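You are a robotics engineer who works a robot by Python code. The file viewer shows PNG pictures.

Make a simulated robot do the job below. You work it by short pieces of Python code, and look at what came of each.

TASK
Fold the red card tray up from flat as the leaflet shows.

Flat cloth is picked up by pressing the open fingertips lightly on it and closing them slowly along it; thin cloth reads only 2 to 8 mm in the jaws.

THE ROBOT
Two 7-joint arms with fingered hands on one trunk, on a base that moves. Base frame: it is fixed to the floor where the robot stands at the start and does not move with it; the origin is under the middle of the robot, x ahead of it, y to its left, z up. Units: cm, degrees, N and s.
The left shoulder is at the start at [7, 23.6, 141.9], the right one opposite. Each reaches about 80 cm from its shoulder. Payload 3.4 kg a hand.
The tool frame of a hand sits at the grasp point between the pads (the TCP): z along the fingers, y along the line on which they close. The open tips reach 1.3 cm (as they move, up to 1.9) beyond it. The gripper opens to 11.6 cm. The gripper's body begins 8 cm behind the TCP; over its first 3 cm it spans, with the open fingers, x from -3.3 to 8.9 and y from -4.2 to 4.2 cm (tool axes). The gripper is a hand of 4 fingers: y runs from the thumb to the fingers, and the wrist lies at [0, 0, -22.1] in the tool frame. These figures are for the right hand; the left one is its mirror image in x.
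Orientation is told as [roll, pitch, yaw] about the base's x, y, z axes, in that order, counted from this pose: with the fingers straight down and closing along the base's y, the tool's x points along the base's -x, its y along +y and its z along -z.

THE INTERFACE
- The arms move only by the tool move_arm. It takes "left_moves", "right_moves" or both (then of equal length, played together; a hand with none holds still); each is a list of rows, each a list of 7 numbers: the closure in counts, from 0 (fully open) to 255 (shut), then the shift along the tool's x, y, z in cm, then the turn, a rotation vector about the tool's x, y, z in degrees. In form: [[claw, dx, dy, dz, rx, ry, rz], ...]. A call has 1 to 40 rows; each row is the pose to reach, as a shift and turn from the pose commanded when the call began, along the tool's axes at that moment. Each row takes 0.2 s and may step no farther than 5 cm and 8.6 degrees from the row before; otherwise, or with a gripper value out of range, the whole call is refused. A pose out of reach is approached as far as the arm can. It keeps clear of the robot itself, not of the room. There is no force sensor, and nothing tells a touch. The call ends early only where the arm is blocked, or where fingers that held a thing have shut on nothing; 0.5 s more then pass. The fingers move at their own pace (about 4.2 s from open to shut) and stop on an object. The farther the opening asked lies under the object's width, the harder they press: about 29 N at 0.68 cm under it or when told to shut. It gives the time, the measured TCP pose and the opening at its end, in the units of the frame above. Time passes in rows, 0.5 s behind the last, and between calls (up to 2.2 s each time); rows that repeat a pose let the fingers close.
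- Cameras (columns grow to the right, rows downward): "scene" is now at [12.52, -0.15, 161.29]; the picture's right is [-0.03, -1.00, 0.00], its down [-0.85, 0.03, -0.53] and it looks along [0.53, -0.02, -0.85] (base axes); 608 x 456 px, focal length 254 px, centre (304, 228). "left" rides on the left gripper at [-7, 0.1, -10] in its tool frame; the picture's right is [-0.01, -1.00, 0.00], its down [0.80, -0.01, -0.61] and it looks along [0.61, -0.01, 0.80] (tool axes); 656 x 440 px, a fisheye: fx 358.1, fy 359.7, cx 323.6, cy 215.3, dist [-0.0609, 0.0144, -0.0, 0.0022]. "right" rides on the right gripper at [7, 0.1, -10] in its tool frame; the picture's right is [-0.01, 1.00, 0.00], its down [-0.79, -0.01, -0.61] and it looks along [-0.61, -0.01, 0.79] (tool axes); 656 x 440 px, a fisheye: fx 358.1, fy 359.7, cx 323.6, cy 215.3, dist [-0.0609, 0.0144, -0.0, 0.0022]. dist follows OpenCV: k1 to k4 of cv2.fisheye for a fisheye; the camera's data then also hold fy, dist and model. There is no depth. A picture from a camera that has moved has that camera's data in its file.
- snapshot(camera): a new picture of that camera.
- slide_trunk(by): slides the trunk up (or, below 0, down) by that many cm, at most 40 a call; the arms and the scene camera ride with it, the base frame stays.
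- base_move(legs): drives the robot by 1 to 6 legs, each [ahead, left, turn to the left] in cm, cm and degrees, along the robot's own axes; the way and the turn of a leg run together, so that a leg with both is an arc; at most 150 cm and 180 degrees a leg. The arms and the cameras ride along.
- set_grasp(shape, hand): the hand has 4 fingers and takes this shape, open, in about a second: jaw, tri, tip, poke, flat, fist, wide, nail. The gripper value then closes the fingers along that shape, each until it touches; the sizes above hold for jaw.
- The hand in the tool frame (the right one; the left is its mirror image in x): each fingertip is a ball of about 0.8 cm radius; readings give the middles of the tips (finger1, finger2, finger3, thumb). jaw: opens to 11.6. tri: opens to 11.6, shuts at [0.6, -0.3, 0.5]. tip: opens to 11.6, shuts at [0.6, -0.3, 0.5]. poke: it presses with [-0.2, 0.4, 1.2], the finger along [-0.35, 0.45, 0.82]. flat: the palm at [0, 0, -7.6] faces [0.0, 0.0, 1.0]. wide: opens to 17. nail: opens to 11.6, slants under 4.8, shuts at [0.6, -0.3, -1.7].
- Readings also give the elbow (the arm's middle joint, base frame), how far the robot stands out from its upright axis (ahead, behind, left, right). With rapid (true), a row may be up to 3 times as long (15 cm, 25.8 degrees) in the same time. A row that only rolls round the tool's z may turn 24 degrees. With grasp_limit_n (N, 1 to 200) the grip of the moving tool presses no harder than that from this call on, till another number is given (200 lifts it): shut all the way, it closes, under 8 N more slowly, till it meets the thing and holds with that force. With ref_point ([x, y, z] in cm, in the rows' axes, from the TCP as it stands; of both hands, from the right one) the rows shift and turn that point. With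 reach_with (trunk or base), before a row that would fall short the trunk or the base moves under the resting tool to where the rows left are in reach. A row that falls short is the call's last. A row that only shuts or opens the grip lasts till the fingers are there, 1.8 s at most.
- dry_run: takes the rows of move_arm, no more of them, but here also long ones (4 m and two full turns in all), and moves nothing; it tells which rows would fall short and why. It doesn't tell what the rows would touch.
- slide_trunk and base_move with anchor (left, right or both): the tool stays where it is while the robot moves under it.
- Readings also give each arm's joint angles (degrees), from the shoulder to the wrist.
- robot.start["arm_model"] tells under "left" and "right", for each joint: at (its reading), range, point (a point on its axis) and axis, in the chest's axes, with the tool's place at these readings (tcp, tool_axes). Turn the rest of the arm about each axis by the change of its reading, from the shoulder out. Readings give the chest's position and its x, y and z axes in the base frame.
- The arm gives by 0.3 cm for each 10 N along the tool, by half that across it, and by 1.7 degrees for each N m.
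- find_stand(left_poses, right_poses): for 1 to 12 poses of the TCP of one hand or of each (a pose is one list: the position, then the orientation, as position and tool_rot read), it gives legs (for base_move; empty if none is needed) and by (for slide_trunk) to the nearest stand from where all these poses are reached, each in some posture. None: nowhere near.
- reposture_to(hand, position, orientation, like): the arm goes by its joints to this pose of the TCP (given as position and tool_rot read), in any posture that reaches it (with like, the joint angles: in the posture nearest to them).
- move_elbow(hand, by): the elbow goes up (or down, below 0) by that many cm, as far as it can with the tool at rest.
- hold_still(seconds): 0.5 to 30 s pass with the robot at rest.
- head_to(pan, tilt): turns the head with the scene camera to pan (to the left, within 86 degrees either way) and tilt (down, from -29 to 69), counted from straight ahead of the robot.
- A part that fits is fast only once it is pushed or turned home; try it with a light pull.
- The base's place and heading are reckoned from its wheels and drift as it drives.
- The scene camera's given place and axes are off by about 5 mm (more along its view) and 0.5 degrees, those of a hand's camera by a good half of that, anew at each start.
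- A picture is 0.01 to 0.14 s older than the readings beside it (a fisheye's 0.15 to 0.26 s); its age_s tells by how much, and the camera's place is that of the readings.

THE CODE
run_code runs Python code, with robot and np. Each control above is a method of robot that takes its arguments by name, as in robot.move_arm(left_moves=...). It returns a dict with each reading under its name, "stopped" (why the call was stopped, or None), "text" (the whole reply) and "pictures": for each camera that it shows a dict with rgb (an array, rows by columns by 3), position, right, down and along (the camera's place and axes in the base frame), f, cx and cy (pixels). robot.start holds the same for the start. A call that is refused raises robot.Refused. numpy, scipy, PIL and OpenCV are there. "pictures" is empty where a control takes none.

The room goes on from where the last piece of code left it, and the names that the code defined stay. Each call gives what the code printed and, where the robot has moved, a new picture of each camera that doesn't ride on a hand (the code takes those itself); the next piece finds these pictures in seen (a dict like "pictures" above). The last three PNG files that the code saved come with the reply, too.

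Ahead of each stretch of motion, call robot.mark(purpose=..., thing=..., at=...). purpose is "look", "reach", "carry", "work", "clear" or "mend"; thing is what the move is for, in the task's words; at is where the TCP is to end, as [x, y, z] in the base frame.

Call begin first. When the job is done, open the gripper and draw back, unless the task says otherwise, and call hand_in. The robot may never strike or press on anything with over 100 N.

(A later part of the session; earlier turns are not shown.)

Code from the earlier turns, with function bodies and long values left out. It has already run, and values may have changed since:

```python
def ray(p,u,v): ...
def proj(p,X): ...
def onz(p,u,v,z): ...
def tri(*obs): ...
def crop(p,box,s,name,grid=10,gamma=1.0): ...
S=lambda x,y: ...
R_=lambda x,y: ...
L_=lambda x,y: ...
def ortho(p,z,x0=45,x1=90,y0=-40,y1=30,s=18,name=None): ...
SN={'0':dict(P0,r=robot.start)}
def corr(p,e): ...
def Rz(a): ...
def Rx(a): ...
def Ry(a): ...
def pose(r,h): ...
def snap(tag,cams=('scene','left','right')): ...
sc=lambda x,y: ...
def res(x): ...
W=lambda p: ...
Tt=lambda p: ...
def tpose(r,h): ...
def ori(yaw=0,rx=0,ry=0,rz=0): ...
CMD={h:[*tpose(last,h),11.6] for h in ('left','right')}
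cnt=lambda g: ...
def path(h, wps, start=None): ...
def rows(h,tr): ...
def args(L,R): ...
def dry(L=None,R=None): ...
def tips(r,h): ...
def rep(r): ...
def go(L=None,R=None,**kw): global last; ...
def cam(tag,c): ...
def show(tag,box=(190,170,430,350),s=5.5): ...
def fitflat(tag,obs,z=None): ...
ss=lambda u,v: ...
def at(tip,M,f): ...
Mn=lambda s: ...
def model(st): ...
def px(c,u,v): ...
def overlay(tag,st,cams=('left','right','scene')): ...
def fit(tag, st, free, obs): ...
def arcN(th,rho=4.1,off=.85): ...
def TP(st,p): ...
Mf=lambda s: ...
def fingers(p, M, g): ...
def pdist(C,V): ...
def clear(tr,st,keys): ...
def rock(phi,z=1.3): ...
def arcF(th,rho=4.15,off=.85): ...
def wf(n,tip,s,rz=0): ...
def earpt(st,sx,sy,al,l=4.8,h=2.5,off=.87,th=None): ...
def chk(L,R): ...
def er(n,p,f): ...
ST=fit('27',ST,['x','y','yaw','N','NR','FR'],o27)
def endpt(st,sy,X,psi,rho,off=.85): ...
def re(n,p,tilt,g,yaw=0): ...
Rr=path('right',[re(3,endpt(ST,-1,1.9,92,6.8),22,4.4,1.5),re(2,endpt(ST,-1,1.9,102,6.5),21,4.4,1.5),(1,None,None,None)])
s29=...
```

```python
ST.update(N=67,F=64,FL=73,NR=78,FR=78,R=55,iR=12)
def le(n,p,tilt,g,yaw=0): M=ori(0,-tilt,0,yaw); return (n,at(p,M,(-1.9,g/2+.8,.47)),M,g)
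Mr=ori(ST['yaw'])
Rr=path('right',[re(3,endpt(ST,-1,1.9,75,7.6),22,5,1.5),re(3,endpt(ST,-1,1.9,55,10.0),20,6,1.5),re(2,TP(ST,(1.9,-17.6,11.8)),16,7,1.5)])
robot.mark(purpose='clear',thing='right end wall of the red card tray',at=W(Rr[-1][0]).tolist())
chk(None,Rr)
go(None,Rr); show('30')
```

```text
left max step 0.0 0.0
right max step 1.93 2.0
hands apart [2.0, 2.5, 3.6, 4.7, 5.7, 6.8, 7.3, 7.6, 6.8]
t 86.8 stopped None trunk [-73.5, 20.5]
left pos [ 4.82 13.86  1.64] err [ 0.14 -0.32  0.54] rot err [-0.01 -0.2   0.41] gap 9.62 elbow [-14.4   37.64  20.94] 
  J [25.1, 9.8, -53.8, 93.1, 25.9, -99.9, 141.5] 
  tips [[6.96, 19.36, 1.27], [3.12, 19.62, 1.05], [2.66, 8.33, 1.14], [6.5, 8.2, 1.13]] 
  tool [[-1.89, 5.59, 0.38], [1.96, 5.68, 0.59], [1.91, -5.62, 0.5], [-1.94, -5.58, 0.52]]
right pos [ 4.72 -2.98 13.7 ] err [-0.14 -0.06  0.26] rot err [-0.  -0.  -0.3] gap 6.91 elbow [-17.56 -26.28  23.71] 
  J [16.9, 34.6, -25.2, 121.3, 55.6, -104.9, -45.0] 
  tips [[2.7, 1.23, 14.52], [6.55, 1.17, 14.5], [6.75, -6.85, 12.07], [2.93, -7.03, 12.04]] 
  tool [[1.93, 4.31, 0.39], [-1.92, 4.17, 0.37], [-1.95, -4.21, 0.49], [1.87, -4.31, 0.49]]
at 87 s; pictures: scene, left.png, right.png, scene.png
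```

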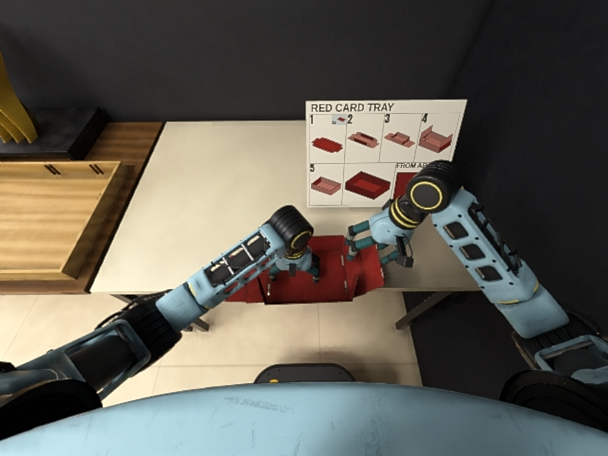

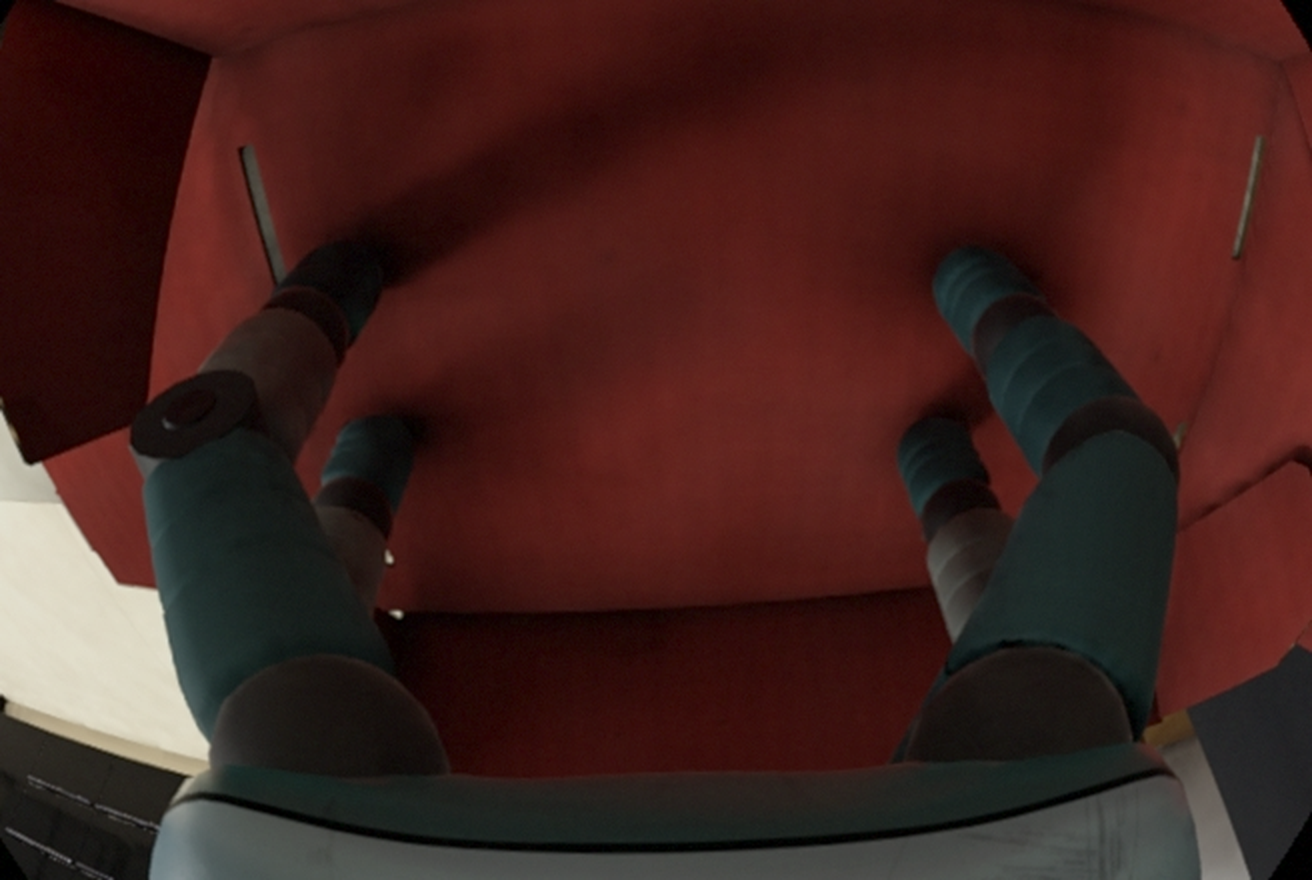

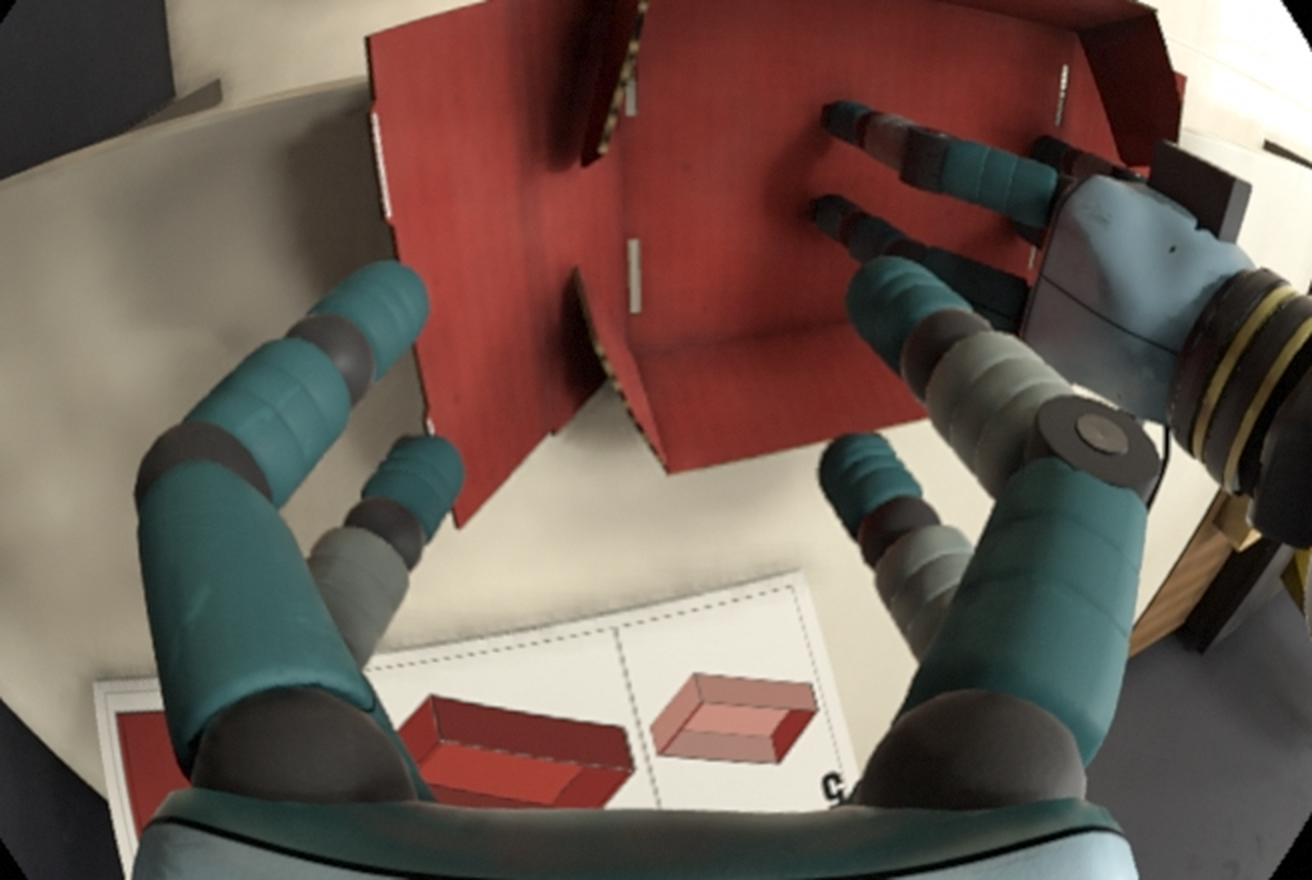

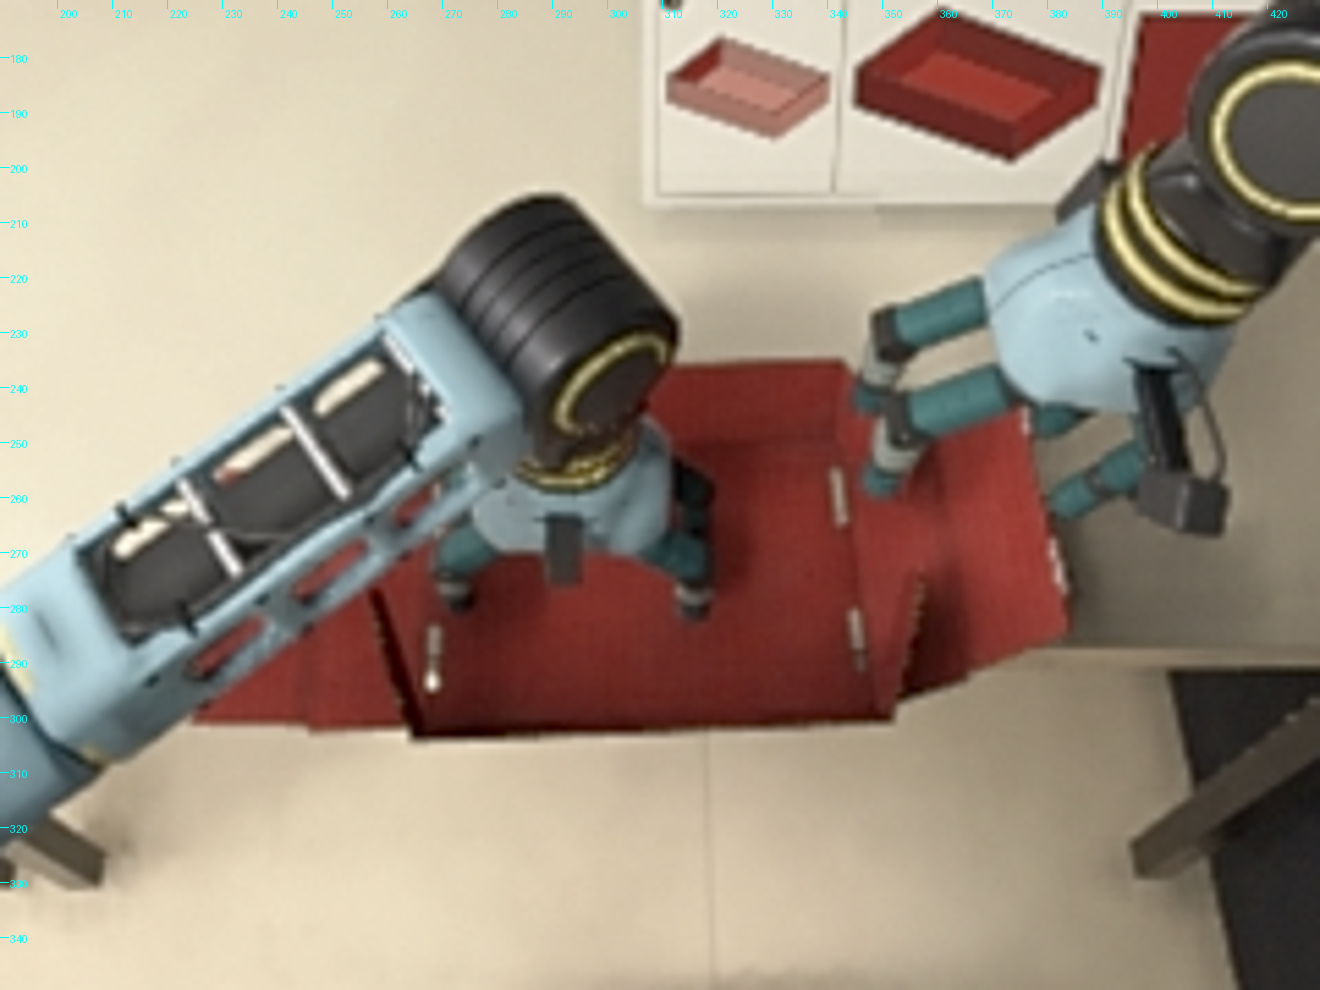

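```python
ST=fit('30',dict(ST,R=42),['x','y','yaw','R','iR','F','FR','NR','N'],[('right','iR',1,None,457,528),('right','iR',2,None,367,39),('right','R',1,None,554,436),('right','F',2,None,668,473),('right','FR',2,None,577,268),('right','NR',2,None,583,166),('right','sFR',1,2,636,313,'m'),('right','sFR',0,3,633,239,'m'),('right','sNL',1,2,1066,65,'m'),('right','N',1,None,1158,10),('left','N',2,None,1157,722)])
Mr=ori(ST['yaw'])
Rr=path('right',[(3,TP(ST,(0,-12.2,13)),ori(0,12,0,1.5),8),(8,TP(ST,(0,-3.9,8.2)),Mr,9.6),(3,TP(ST,(0,-3.4,3.2)),None,None),(3,TP(ST,(0,-3.4,1.1)),None,None)])
p0=CMD['left'][0]
Ll=path('left',[(4,p0+[-.2,.8,6.8],None,None),le(8,(-.9,33.6,6.0),19,6),le(2,(-1.0,33.9,2.6),21,5.5),le(3,(-1.0,33.3,-.9),24,5.5)])
chk(Ll,Rr);clear(Rr,ST,['NR','FR','iR']);clear(Ll,ST,['NL','FL','iL','L']);dry(Ll,Rr)
robot.mark(purpose='reach',thing='left end wall of the red card tray',at=W(Ll[-1][0]).tolist())
go(Ll,Rr); show('31')
```

```text
{'x': 4.36, 'y': 10.87, 'yaw': 1.9, 'R': 47.88, 'iR': 2.37, 'F': 64.96, 'FR': 68.88, 'NR': 72.73, 'N': 69.02} rms 0.43
left max step 2.92 2.4
right max step 1.99 1.5
hands apart [6.8, 6.9, 5.9, 4.1, 3.1, 3.0, 3.7, 4.8, 6.1, 7.8, 9.6, 11.2, 12.3, 12.6, 12.9, 12.8, 12.7, 12.6]
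NR [7.3, 6.9, 6.5, 6.0, 5.2, 4.5, 3.8, 3.3, 3.1, 2.9, 2.7, 2.3, 2.3, 2.2, 2.2, 2.1, 2.1]
FR [6.9, 6.5, 6.1, 5.6, 4.9, 4.2, 3.6, 3.3, 3.2, 3.2, 3.0, 2.8, 2.7, 2.6, 2.5, 2.5, 2.5]
iR [2.5, 2.4, 2.4, 2.5, 2.8, 3.5, 4.1, 4.7, 5.0, 5.2, 5.0, 4.6, 4.5, 4.5, 4.5, 4.5, 4.5]
NL [2.3, 2.3, 2.4, 2.4, 1.7, 0.5, 1.3, 3.4, 2.0, 1.7, 2.8, 3.8, 3.8, 3.9, 3.8, 3.7, 3.6]
FL [2.1, 2.2, 2.2, 2.2, 1.7, 1.0, 2.2, 4.5, 5.6, 6.1, 7.1, 7.8, 7.5, 7.1, 6.8, 6.7, 6.6]
iL [6.5, 7.1, 8.3, 8.8, 8.2, 7.2, 6.1, 5.5, 5.3, 5.2, 5.1, 5.1, 3.9, 2.1, 1.1, 0.8, 0.9]
L [1.2, 3.1, 5.3, 6.3, 6.1, 5.9, 5.7, 5.5, 5.9, 6.8, 7.3, 7.3, 6.0, 4.1, 2.6, 1.4, 0.9]
DRY every row is in reach
left fingertips at the last pose, as now bent (base frame): [[59.7, 35.0, 76.1], [55.9, 35.6, 76.0], [54.1, 25.6, 80.5], [57.8, 24.9, 80.5]]
right fingertips at the last pose, as now bent (base frame): [[58.8, 11.3, 78.6], [62.6, 10.6, 78.6], [61.3, 2.2, 78.5], [57.5, 2.8, 78.5]]
t 90.8 stopped None trunk [-73.5, 20.5]
left pos [-3.11 30.06  0.85] err [-0.21 -0.19 -0.12] rot err [ 0.   0.3 -0.1] gap 5.46 elbow [-29.77  53.44  24.25] 
  J [-14.1, 42.9, -17.3, 119.0, 55.0, -76.4, 118.0] 
  tips [[-1.12, 33.12, -0.91], [-5.02, 32.97, -1.07], [-5.03, 26.52, 2.05], [-1.22, 26.67, 1.81]] 
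  tool [[-1.99, 3.51, 0.35], [1.91, 3.44, 0.58], [1.92, -3.72, 0.36], [-1.89, -3.49, 0.49]]
right pos [4.48 7.64 1.59] err [0.   0.17 0.49] rot err [0. 0. 0.] gap 9.6 elbow [-11.21 -18.59  23.43] 
  J [32.7, 19.6, -63.3, 97.0, 37.7, -94.9, -29.8] 
  tips [[2.38, 13.25, 1.13], [6.21, 13.28, 1.14], [6.56, 1.92, 1.14], [2.71, 1.96, 1.13]] 
  tool [[1.91, 5.68, 0.46], [-1.92, 5.58, 0.45], [-1.89, -5.78, 0.45], [1.95, -5.62, 0.46]]
at 91 s; pictures: scene, left.png, right.png, scene.png
```

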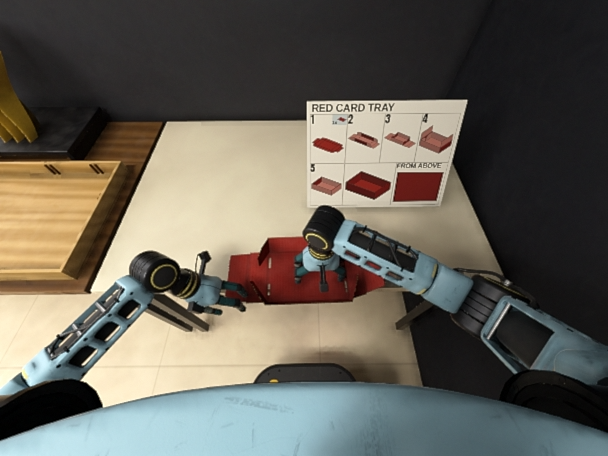

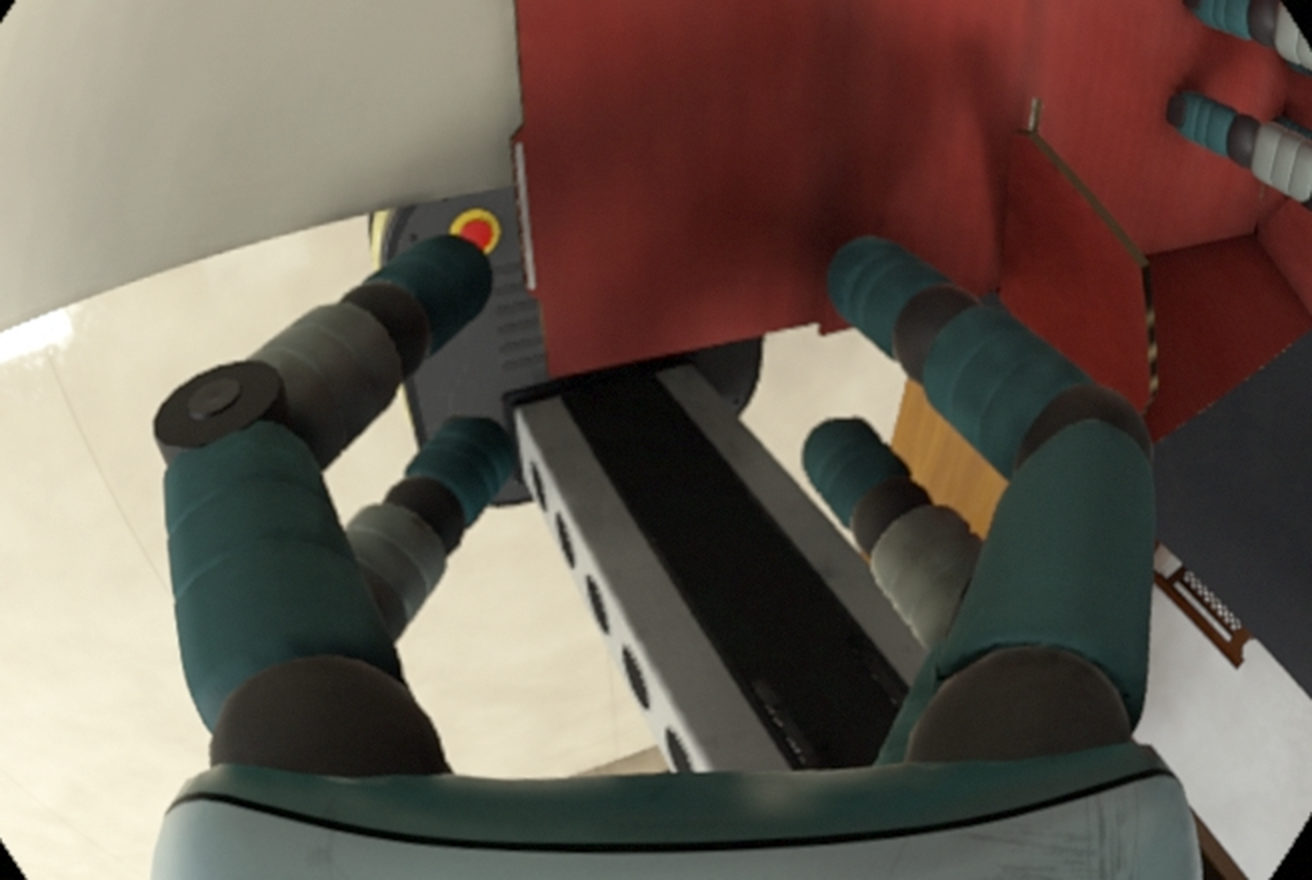

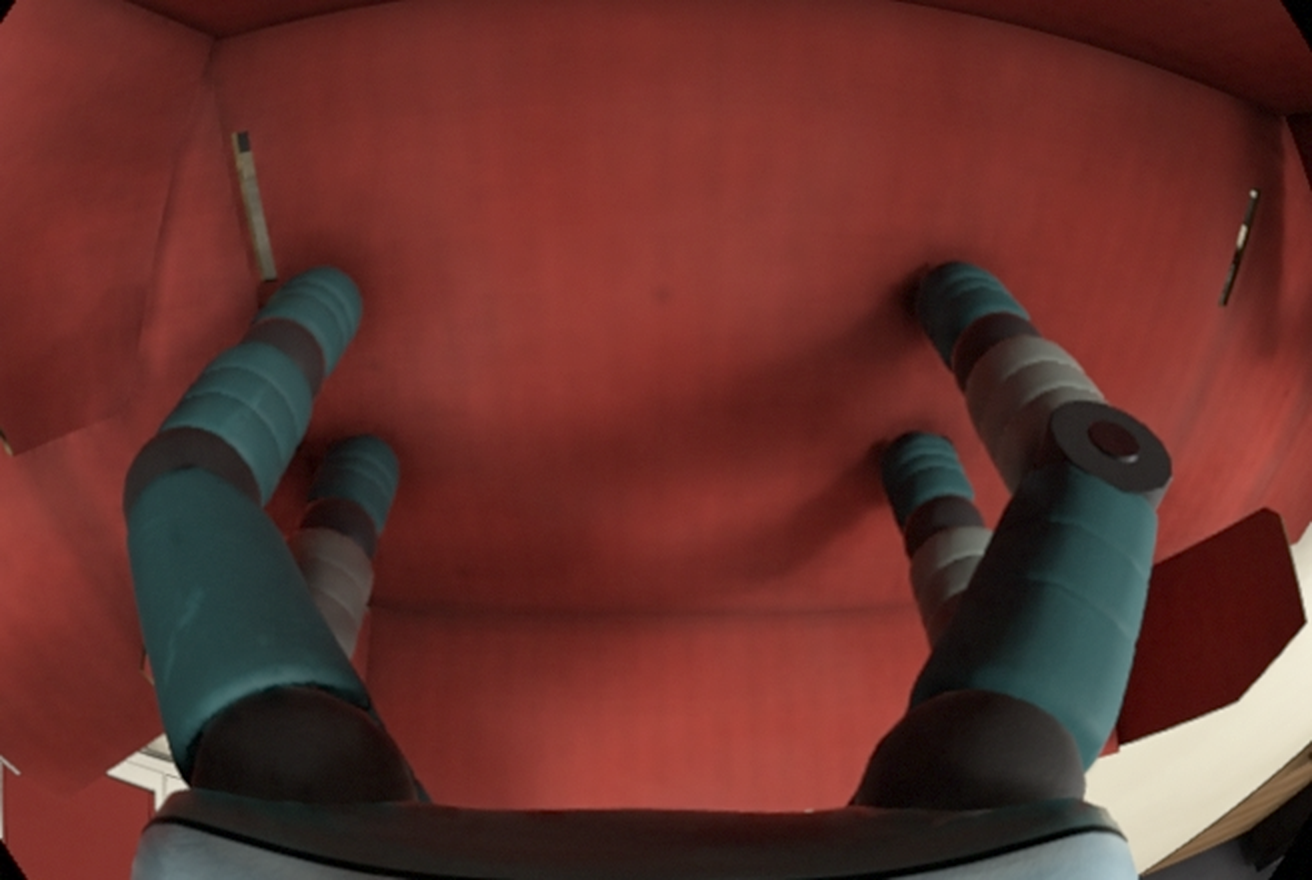

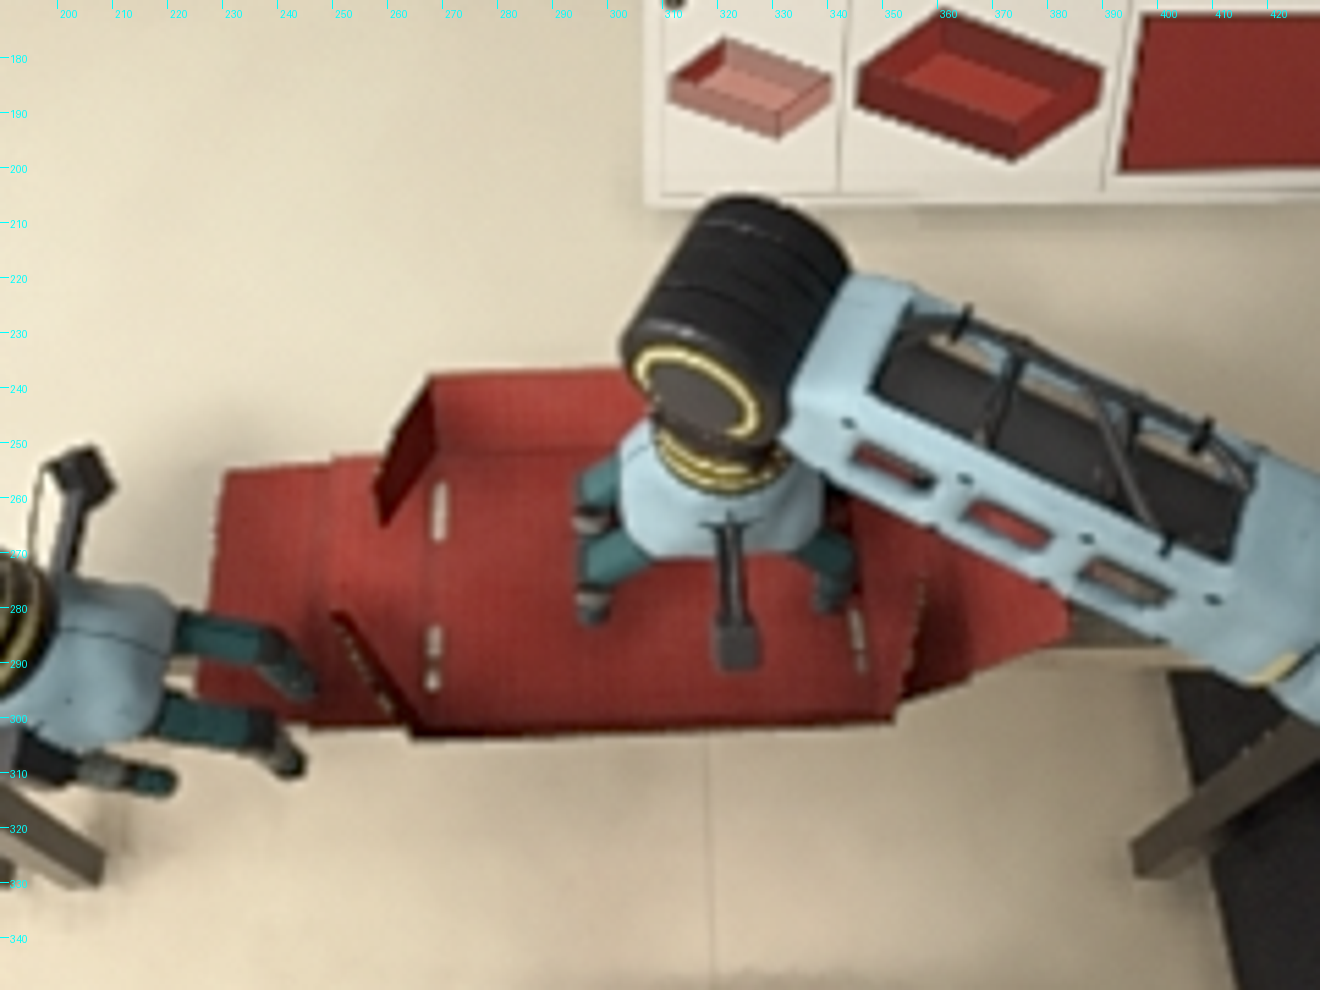

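```python
ST=fit('31',dict(ST,NL=48),['x','y','yaw','NL','FL','F','N'],[('right','sNR',1,2,240,131,'m'),('right','sNR',0,3,269,279,'m'),('right','sNL',1,2,1256,189,'m'),('right','sNL',0,3,1223,305,'m'),('right','FL',3,None,1307,621),('right','F',1,None,1118,750),('left','iL',2,None,551,375),('left','NL',3,None,1145,262),('left','N',1,None,1153,442),('left','sNL',0,3,1037,99,'m')])
f3e=(1.9,-3.55,.47); M=ori(0,-19,0,ST['yaw'])
def l3(n,p): return (n,at(p,M,f3e),M,None)
wp=[l3(3,TP(ST,(-8.6,16.6,4.0))),l3(2,earpt(ST,-1,1,42,4.4,3.3)),l3(3,earpt(ST,-1,1,95,4.6,2.3)),l3(3,earpt(ST,-1,1,142,4.7,2.6)),(1,None,None,None),l3(3,earpt(ST,-1,1,95,4.7,2.3)),l3(2,TP(ST,(-5.4,15.2,4.2))),le(3,(-.8,33.5,1.5),22,5.5),le(2,(-.9,33.2,-.9),25,5.5)]
Ll=path('left',wp)
chk(Ll,None);clear(Ll,ST,['NL','FL','iL','L','N'])
robot.mark(purpose='mend',thing='near left ear of the red card tray',at=W(Ll[10][0]).tolist())
go(Ll); show('32')
```

```text
{'x': 4.45, 'y': 10.59, 'yaw': 1.63, 'NL': 56.89, 'FL': 69.0, 'F': 68.05, 'N': 68.95} rms 5.1
left max step 2.5 1.75
right max step 0.0 0.0
hands apart [12.6, 12.5, 12.6, 12.6, 11.5, 9.9, 8.8, 7.8, 6.7, 5.3, 3.7, 3.0, 3.0, 3.6, 5.1, 6.6, 9.0, 10.9, 11.6, 12.2, 12.5, 12.5, 12.5]
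NL [2.2, 2.2, 2.2, 1.0, -0.5, -0.7, 0.2, 1.4, 2.1, 0.9, 0.4, 0.4, 0.9, 1.9, 1.4, -0.8, 0.8, 1.0, 1.7, 2.1, 2.2, 2.2]
FL [6.6, 6.7, 6.7, 5.5, 3.6, 2.3, 1.5, 1.8, 3.1, 2.4, 2.2, 2.2, 2.3, 2.9, 1.8, 1.5, 3.3, 4.7, 6.0, 6.6, 6.6, 6.6]
iL [1.0, 1.1, 1.6, 1.1, 0.8, 0.8, 0.7, 0.7, 0.7, 1.4, 1.9, 1.9, 1.5, 0.8, 0.7, 0.7, 0.9, 1.1, 1.3, 1.3, 0.8, 1.0]
L [1.4, 2.4, 2.9, 3.0, 3.1, 3.1, 2.4, 1.4, 0.7, 0.6, 0.6, 0.6, 0.6, 0.7, 1.5, 3.1, 3.1, 3.1, 3.1, 3.1, 2.0, 1.0]
N [5.4, 5.4, 5.4, 4.6, 3.7, 3.5, 3.8, 3.9, 3.6, 3.0, 2.8, 2.8, 3.1, 3.6, 4.0, 4.2, 4.9, 5.1, 5.3, 5.4, 5.4, 5.3]
t 95.9 stopped None trunk [-73.5, 20.5]
left pos [-2.82 30.29  0.91] err [-0.02  0.11 -0.11] rot err [ 0.1 -0.   0. ] gap 5.46 elbow [-29.77  53.44  24.25] 
  J [-14.2, 42.9, -16.6, 118.6, 56.2, -76.1, 117.3] 
  tips [[-0.83, 33.33, -0.88], [-4.73, 33.17, -1.06], [-4.69, 26.93, 1.99], [-0.93, 26.92, 1.94]] 
  tool [[-1.99, 3.51, 0.35], [1.91, 3.44, 0.58], [1.87, -3.5, 0.44], [-1.89, -3.49, 0.49]]
right pos [4.54 7.66 1.71] err [0.07 0.19 0.61] rot err [ 0.11 -0.2   0.1 ] gap 8.91 elbow [-11.22 -18.45  23.58] 
  J [32.8, 19.6, -63.2, 97.2, 37.8, -95.0, -29.8] 
  tips [[2.51, 12.35, 1.07], [6.22, 12.55, 1.16], [6.66, 2.82, 1.12], [2.82, 2.71, 1.13]] 
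  tool [[1.87, 4.76, 0.64], [-1.85, 4.83, 0.57], [-1.95, -4.91, 0.59], [1.9, -4.89, 0.57]]
at 96 s; pictures: scene, left.png, right.png, scene.png
```

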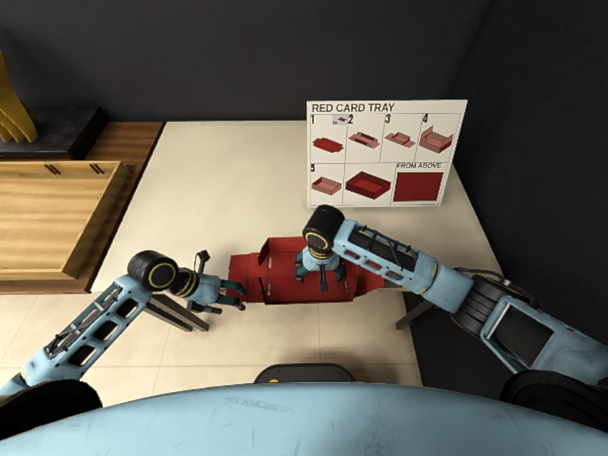

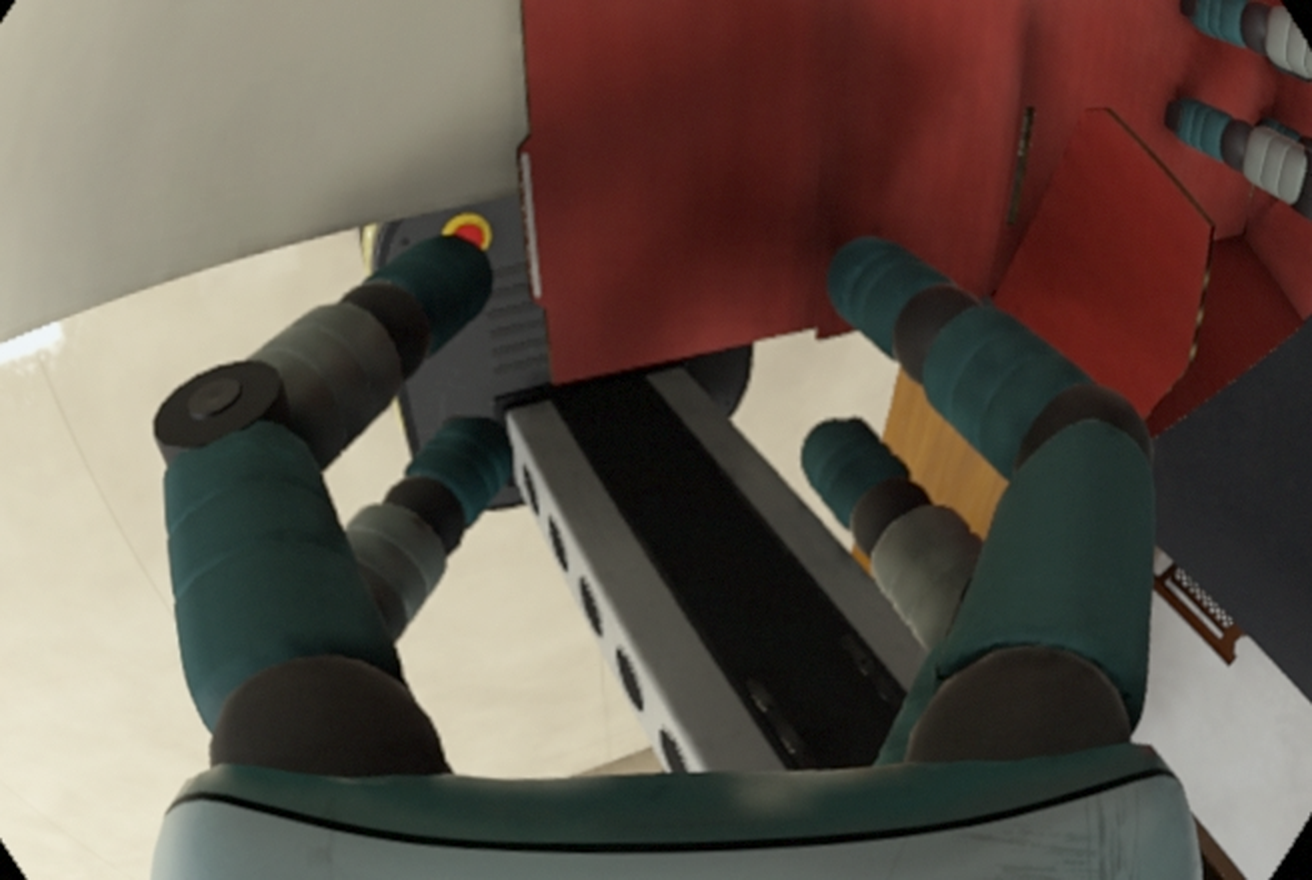

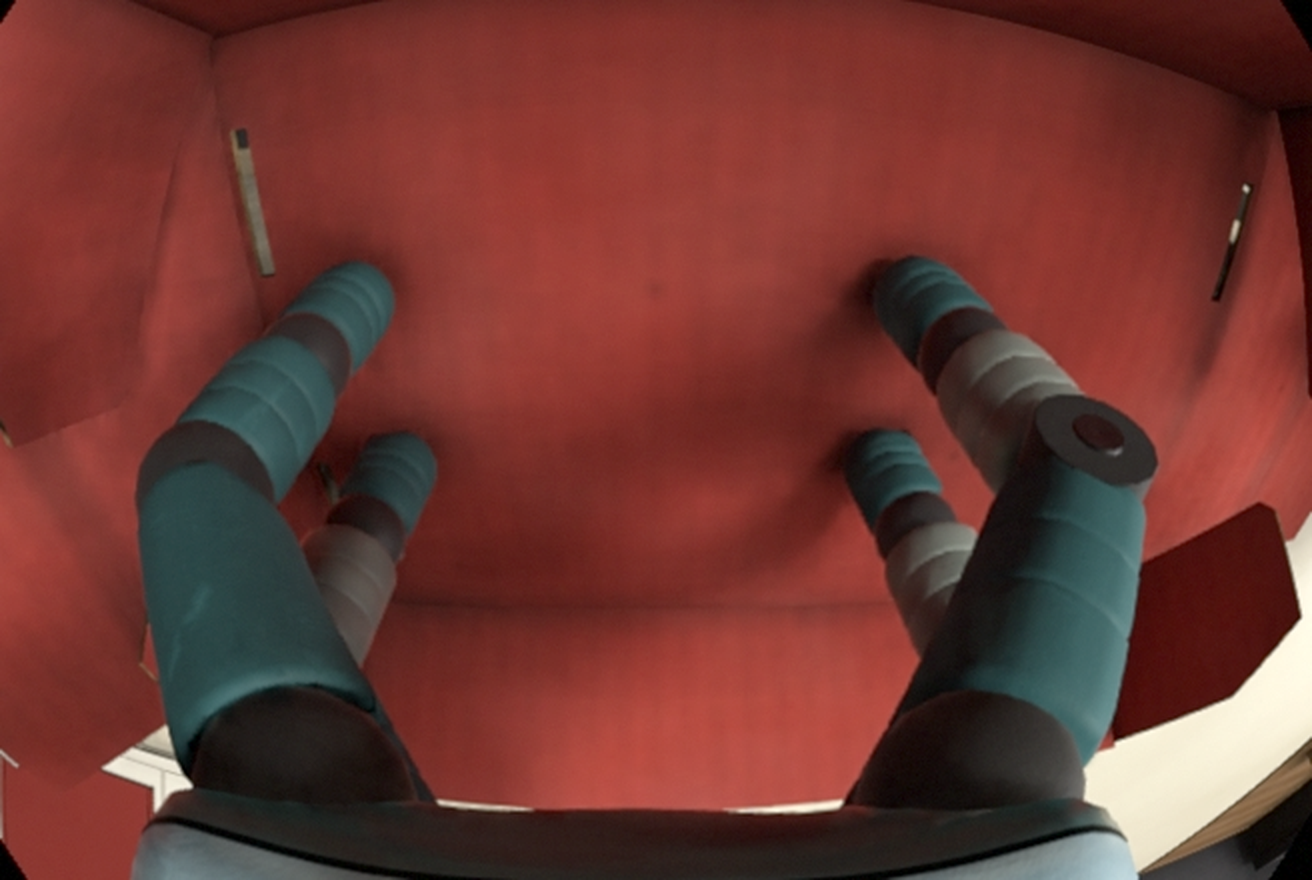

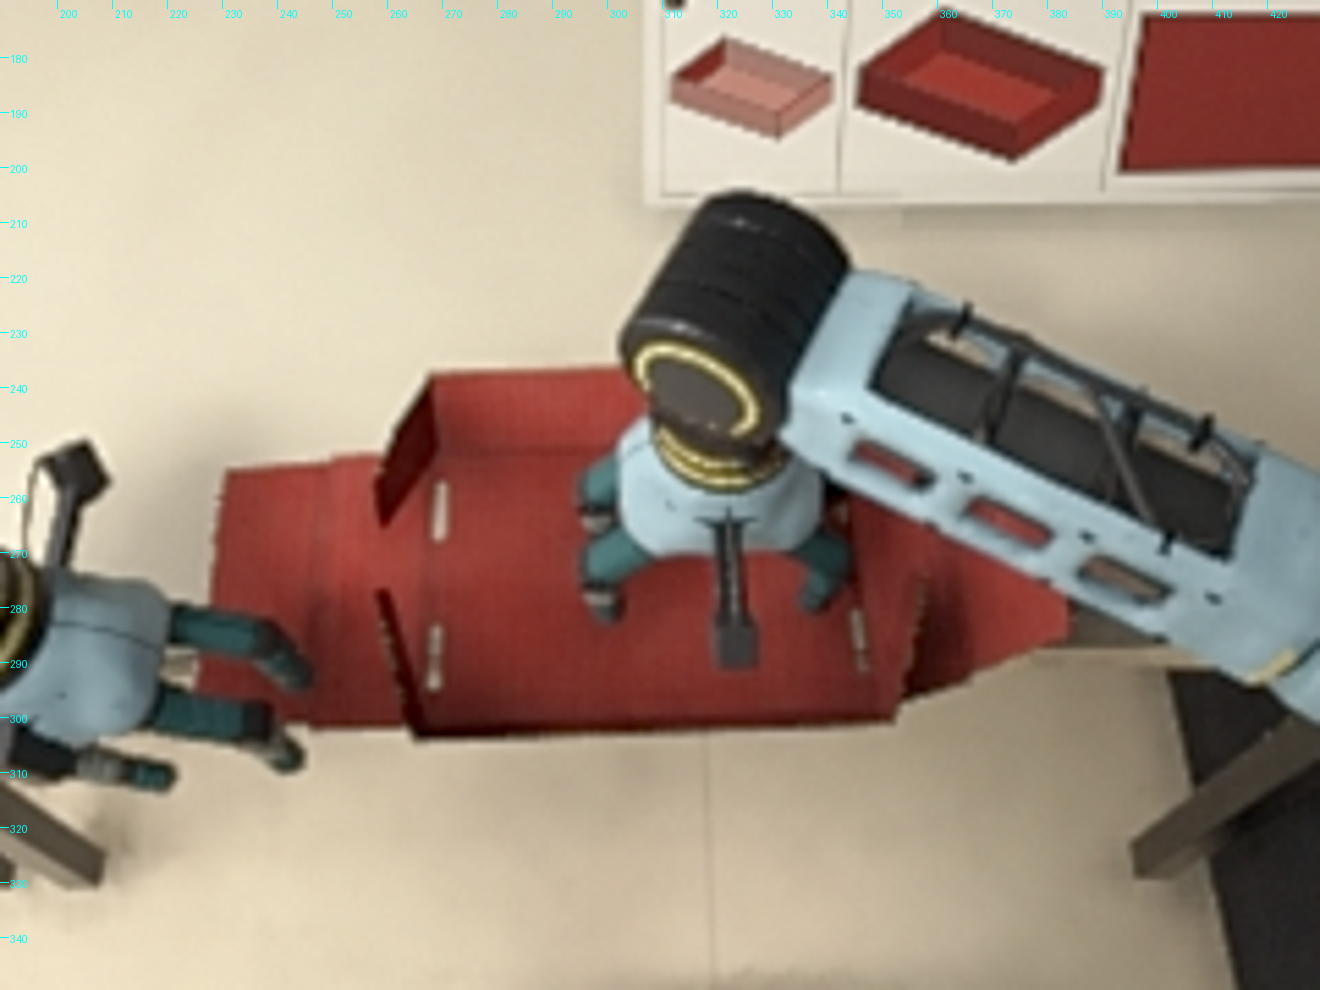

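```python
ST=fit('32',dict(ST,NL=72),['x','y','yaw','NL','FL','F','N'],[('right','sNR',1,2,238,128,'m'),('right','sNR',0,3,268,275,'m'),('right','sNL',1,2,1249,184,'m'),('right','sNL',0,3,1216,300,'m'),('right','FL',3,None,1301,617),('right','F',1,None,1114,747),('left','NL',3,None,1213,226),('left','N',1,None,1148,438)])
print(onz(cam('32','left'),276,192,.36),model(ST)['iL'][2])
ue=(Rz(-ST['yaw'])@(onz(cam('32','left'),276,192,.36)-[ST['x'],ST['y'],0]))[1];print(ue)
slant=lambda g:np.interp(g,[0,3.3,4.5,6,9.2,11.6],[36,28,25,17,0,-15])
def flap(R,i):
    dv=lambda a:np.array([np.cos(np.radians(a)),np.sin(np.radians(a))])
    p2=np.array([10.55,.33])+5.3*dv(R)+.45*dv(R+i/2);return p2,dv(R+i),dv(R+i-90)
def inner(h,st,n,X,uz,tilt,g):
    # far finger of the inner pair at tray (X,u,Z)
    s=1 if h=='left' else -1; M=ori(0,-s*tilt,0,st['yaw'])
    return (n,at(TP(st,(X,s*uz[0],uz[1])),M,(-1.9,-s*(g/2+.8),.47)),M,g)
def onedge(h,st,n,R,i,d,g,tilt,X,du=0):
    p2,e,nn=flap(R,i);Ee=p2+5.1*e;sg=np.radians(tilt-slant(g))
    return inner(h,st,n,X,Ee+.92*np.array([np.cos(sg),-np.sin(sg)])+d*np.array([-np.sin(sg),-np.cos(sg)])+[du,0],tilt,g)
h='left';X0=-5.1
wp=[inner(h,ST,7,X0,(23.0,1.6),38,9),inner(h,ST,3,X0,(22.4,-1.7),38,9),onedge(h,ST,2,0,0,2.0,9,38,X0,.15),onedge(h,ST,3,14,4,1.9,8.2,36,X0),onedge(h,ST,3,30,9,1.8,7,31,X0),onedge(h,ST,3,46,14,1.7,5.8,27,-4.2),onedge(h,ST,3,62,19,1.5,4.7,24,-1.0),onedge(h,ST,3,77,25,1.3,3.8,20,1.9)]
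Ll=path('left',wp);Rr=path('right',[(1,None,None,None)])
chk(Ll,Rr)
print('table',np.round([min(np.hypot(np.maximum(.8-C[:,0],0),np.maximum(C[:,2]-.2,0))-r) for C,r in (fingers(*w) for w in Ll)],1))
print('palm',np.round([min(np.hypot(np.maximum(.8-C[:,0],0),np.maximum(C[:,2]-.2,0))) for C in (np.array([[-3.3,4.2,-8],[-8.9,1.6,-8]])@w[1].T+w[0] for w in Ll)],1))
clear(Ll[:12],ST,['iL']);dry(Ll,Rr)
```

```text
{'x': 4.54, 'y': 10.63, 'yaw': 1.55, 'NL': 75.36, 'FL': 64.85, 'F': 67.52, 'N': 69.03} rms 5.53
[-2.56 31.91  0.36] [-2.56 31.77  0.33]
21.466853318802727
left max step 1.93 1.87
right max step 0.0 0.0
hands apart [12.5, 12.7, 13.6, 15.0, 16.5, 17.8, 18.8, 19.1, 19.1, 18.9, 18.7, 18.1, 17.4, 17.3, 17.1, 17.0, 16.7, 16.3, 15.8, 15.2, 14.5, 13.7, 12.9, 12.0, 11.2, 10.1, 8.8, 8.4]
table [0.8 0.9 1.  1.1 1.1 1.2 1.2 1.2 1.1 1.1 1.1 1.  1.1 1.1 1.2 1.2 1.2 1.3
 1.4 2.1 2.9 3.7 4.7 5.4 6.  6.6 6.9]
palm [ 6.   5.6  5.1  4.5  3.9  3.1  2.4  1.5  0.9  0.5  0.4  0.4  0.9  1.3
  2.7  4.1  5.7  7.2  8.5  9.7 10.9 11.9 12.8 13.5 14.2 14.8 15.1]
iL [1.1, 1.2, 1.2, 1.1, 0.9, 1.2, 1.3, 0.8, 1.1, 1.2, 0.7, 0.2]
DRY every row is in reach
left fingertips at the last pose, as now bent (base frame): [[65.3, 26.9, 85.4], [61.5, 27.5, 85.3], [60.5, 21.0, 87.8], [64.3, 20.4, 87.7]]
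right fingertips at the last pose, as now bent (base frame): [[58.9, 11.8, 78.4], [62.7, 11.2, 78.4], [61.2, 1.6, 78.4], [57.4, 2.1, 78.4]]
at 96 s; pictures: scene
```

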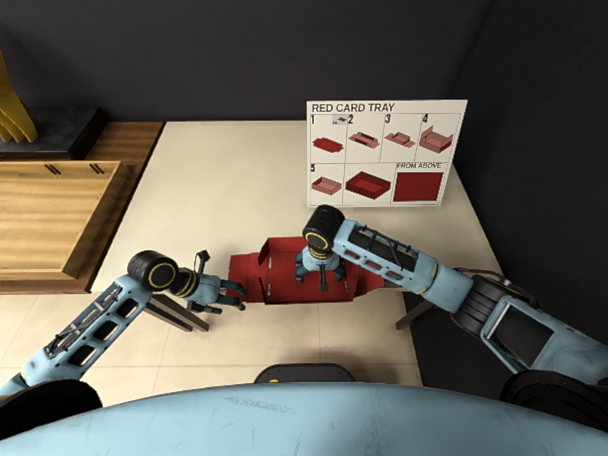

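```python
ST=fit('32',ST,['x','y','yaw','FL','F'],[('right','sNR',1,2,238,128,'m'),('right','sNR',0,3,268,275,'m'),('right','sNL',1,2,1249,184,'m'),('right','sNL',0,3,1216,300,'m'),('right','FL',3,None,1301,617),('right','F',1,None,1114,747)])
ST.update(x=4.45,y=10.85)
X0=-5.25
wp=[inner(h,ST,7,X0,(23.0,1.6),36,9.2),inner(h,ST,3,X0,(22.4,-1.6),36,9.2),onedge(h,ST,2,0,0,1.85,9.2,36,X0,.15),onedge(h,ST,3,14,4,1.9,8.4,36,X0),onedge(h,ST,3,30,9,1.8,7,31,X0),onedge(h,ST,3,46,14,1.7,5.8,27,-4.0),onedge(h,ST,3,62,19,1.5,4.7,24,-.8),onedge(h,ST,3,77,25,1.3,3.8,20,1.9)]
Ll=path('left',wp)
robot.mark(purpose='work',thing='left end wall of the red card tray',at=W(Ll[-1][0]).tolist())
go(Ll,Rr); show('33')
```

```text
{'x': 4.45, 'y': 10.84, 'yaw': 1.5, 'FL': 70.22, 'F': 66.6} rms 0.36
t 102.3 stopped stopped in row 27 (left hand): the held thing left the tool; the commanded pose is now the measured one trunk [-73.5, 20.5]
left pos [ 4.22 25.33  9.05] err [ 0.15  0.04 -0.22] rot err [-0.2   0.09  0.2 ] gap 4.12 elbow [-20.32  49.87  22.91] 
  J [11.3, 35.5, -27.5, 118.4, 53.9, -93.9, 133.6] 
  tips [[6.07, 27.79, 7.69], [2.33, 27.6, 7.7], [2.44, 22.61, 9.62], [6.26, 22.33, 9.53]] 
  tool [[-1.93, 2.72, 0.45], [1.82, 2.65, 0.47], [1.86, -2.7, 0.39], [-1.95, -3.04, 0.61]]
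right pos [4.65 7.74 1.75] err [0.18 0.27 0.65] rot err [0.2  0.01 0.  ] gap 9.65 elbow [-11.17 -18.79  23.23] 
  J [32.9, 19.5, -63.2, 97.2, 37.9, -95.1, -29.8] 
  tips [[2.6, 13.07, 1.21], [6.39, 13.17, 1.36], [6.8, 2.35, 1.19], [2.93, 2.18, 1.3]] 
  tool [[1.87, 5.39, 0.56], [-1.92, 5.37, 0.41], [-1.97, -5.46, 0.54], [1.9, -5.5, 0.43]]
clock: 102.3
left_position: [63.08, 24.39, 86.83]
left_tool_rot: [-20.2, 0.1, -8.7]
left_finger_gap: 4.12
left_shape: jaw
left_fingertips: [[-1.93, 2.72, 0.45], [1.82, 2.65, 0.47], [1.86, -2.7, 0.39], [-1.95, -3.04, 0.61]]
left_joint angles: [11.3, 35.5, -27.5, 118.4, 53.9, -93.9, 133.6]
left_elbow: [43.38, 52.95, 100.69]
right_position: [60.33, 7.01, 79.53]
right_tool_rot: [0.2, 0.0, -8.5]
right_finger_gap: 9.65
right_shape: jaw
right_fingertips: [[1.87, 5.39, 0.56], [-1.92, 5.37, 0.41], [-1.97, -5.46, 0.54], [1.9, -5.5, 0.43]]
right_joint angles: [32.9, 19.5, -63.2, 97.2, 37.9, -95.1, -29.8]
right_elbow: [39.98, -16.23, 101.01]
left joints allow a turn about the tool's z of: [320.0, -60.0]
right joints allow a turn about the tool's z of: [180.0, -160.0]
trunk travel left (down, up): [-73.5, 20.5]
robot x, y, heading: [22.85, 17.8, -9.9]
stands out: [47.8, 26.3, 45.9, 37.2]
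chest position: [23.21, 17.84, 122.82]
chest axes: [[0.985, -0.1727, -0.002], [0.1727, 0.985, -0.0006], [0.002, 0.0003, 1.0]]
head pan, tilt: [-1.7, 57.7]
stopped in row 27 (left hand): the held thing left the tool; the commanded pose is now the measured one
at 103 s; pictures: scene, left.png, right.png, scene.png
```

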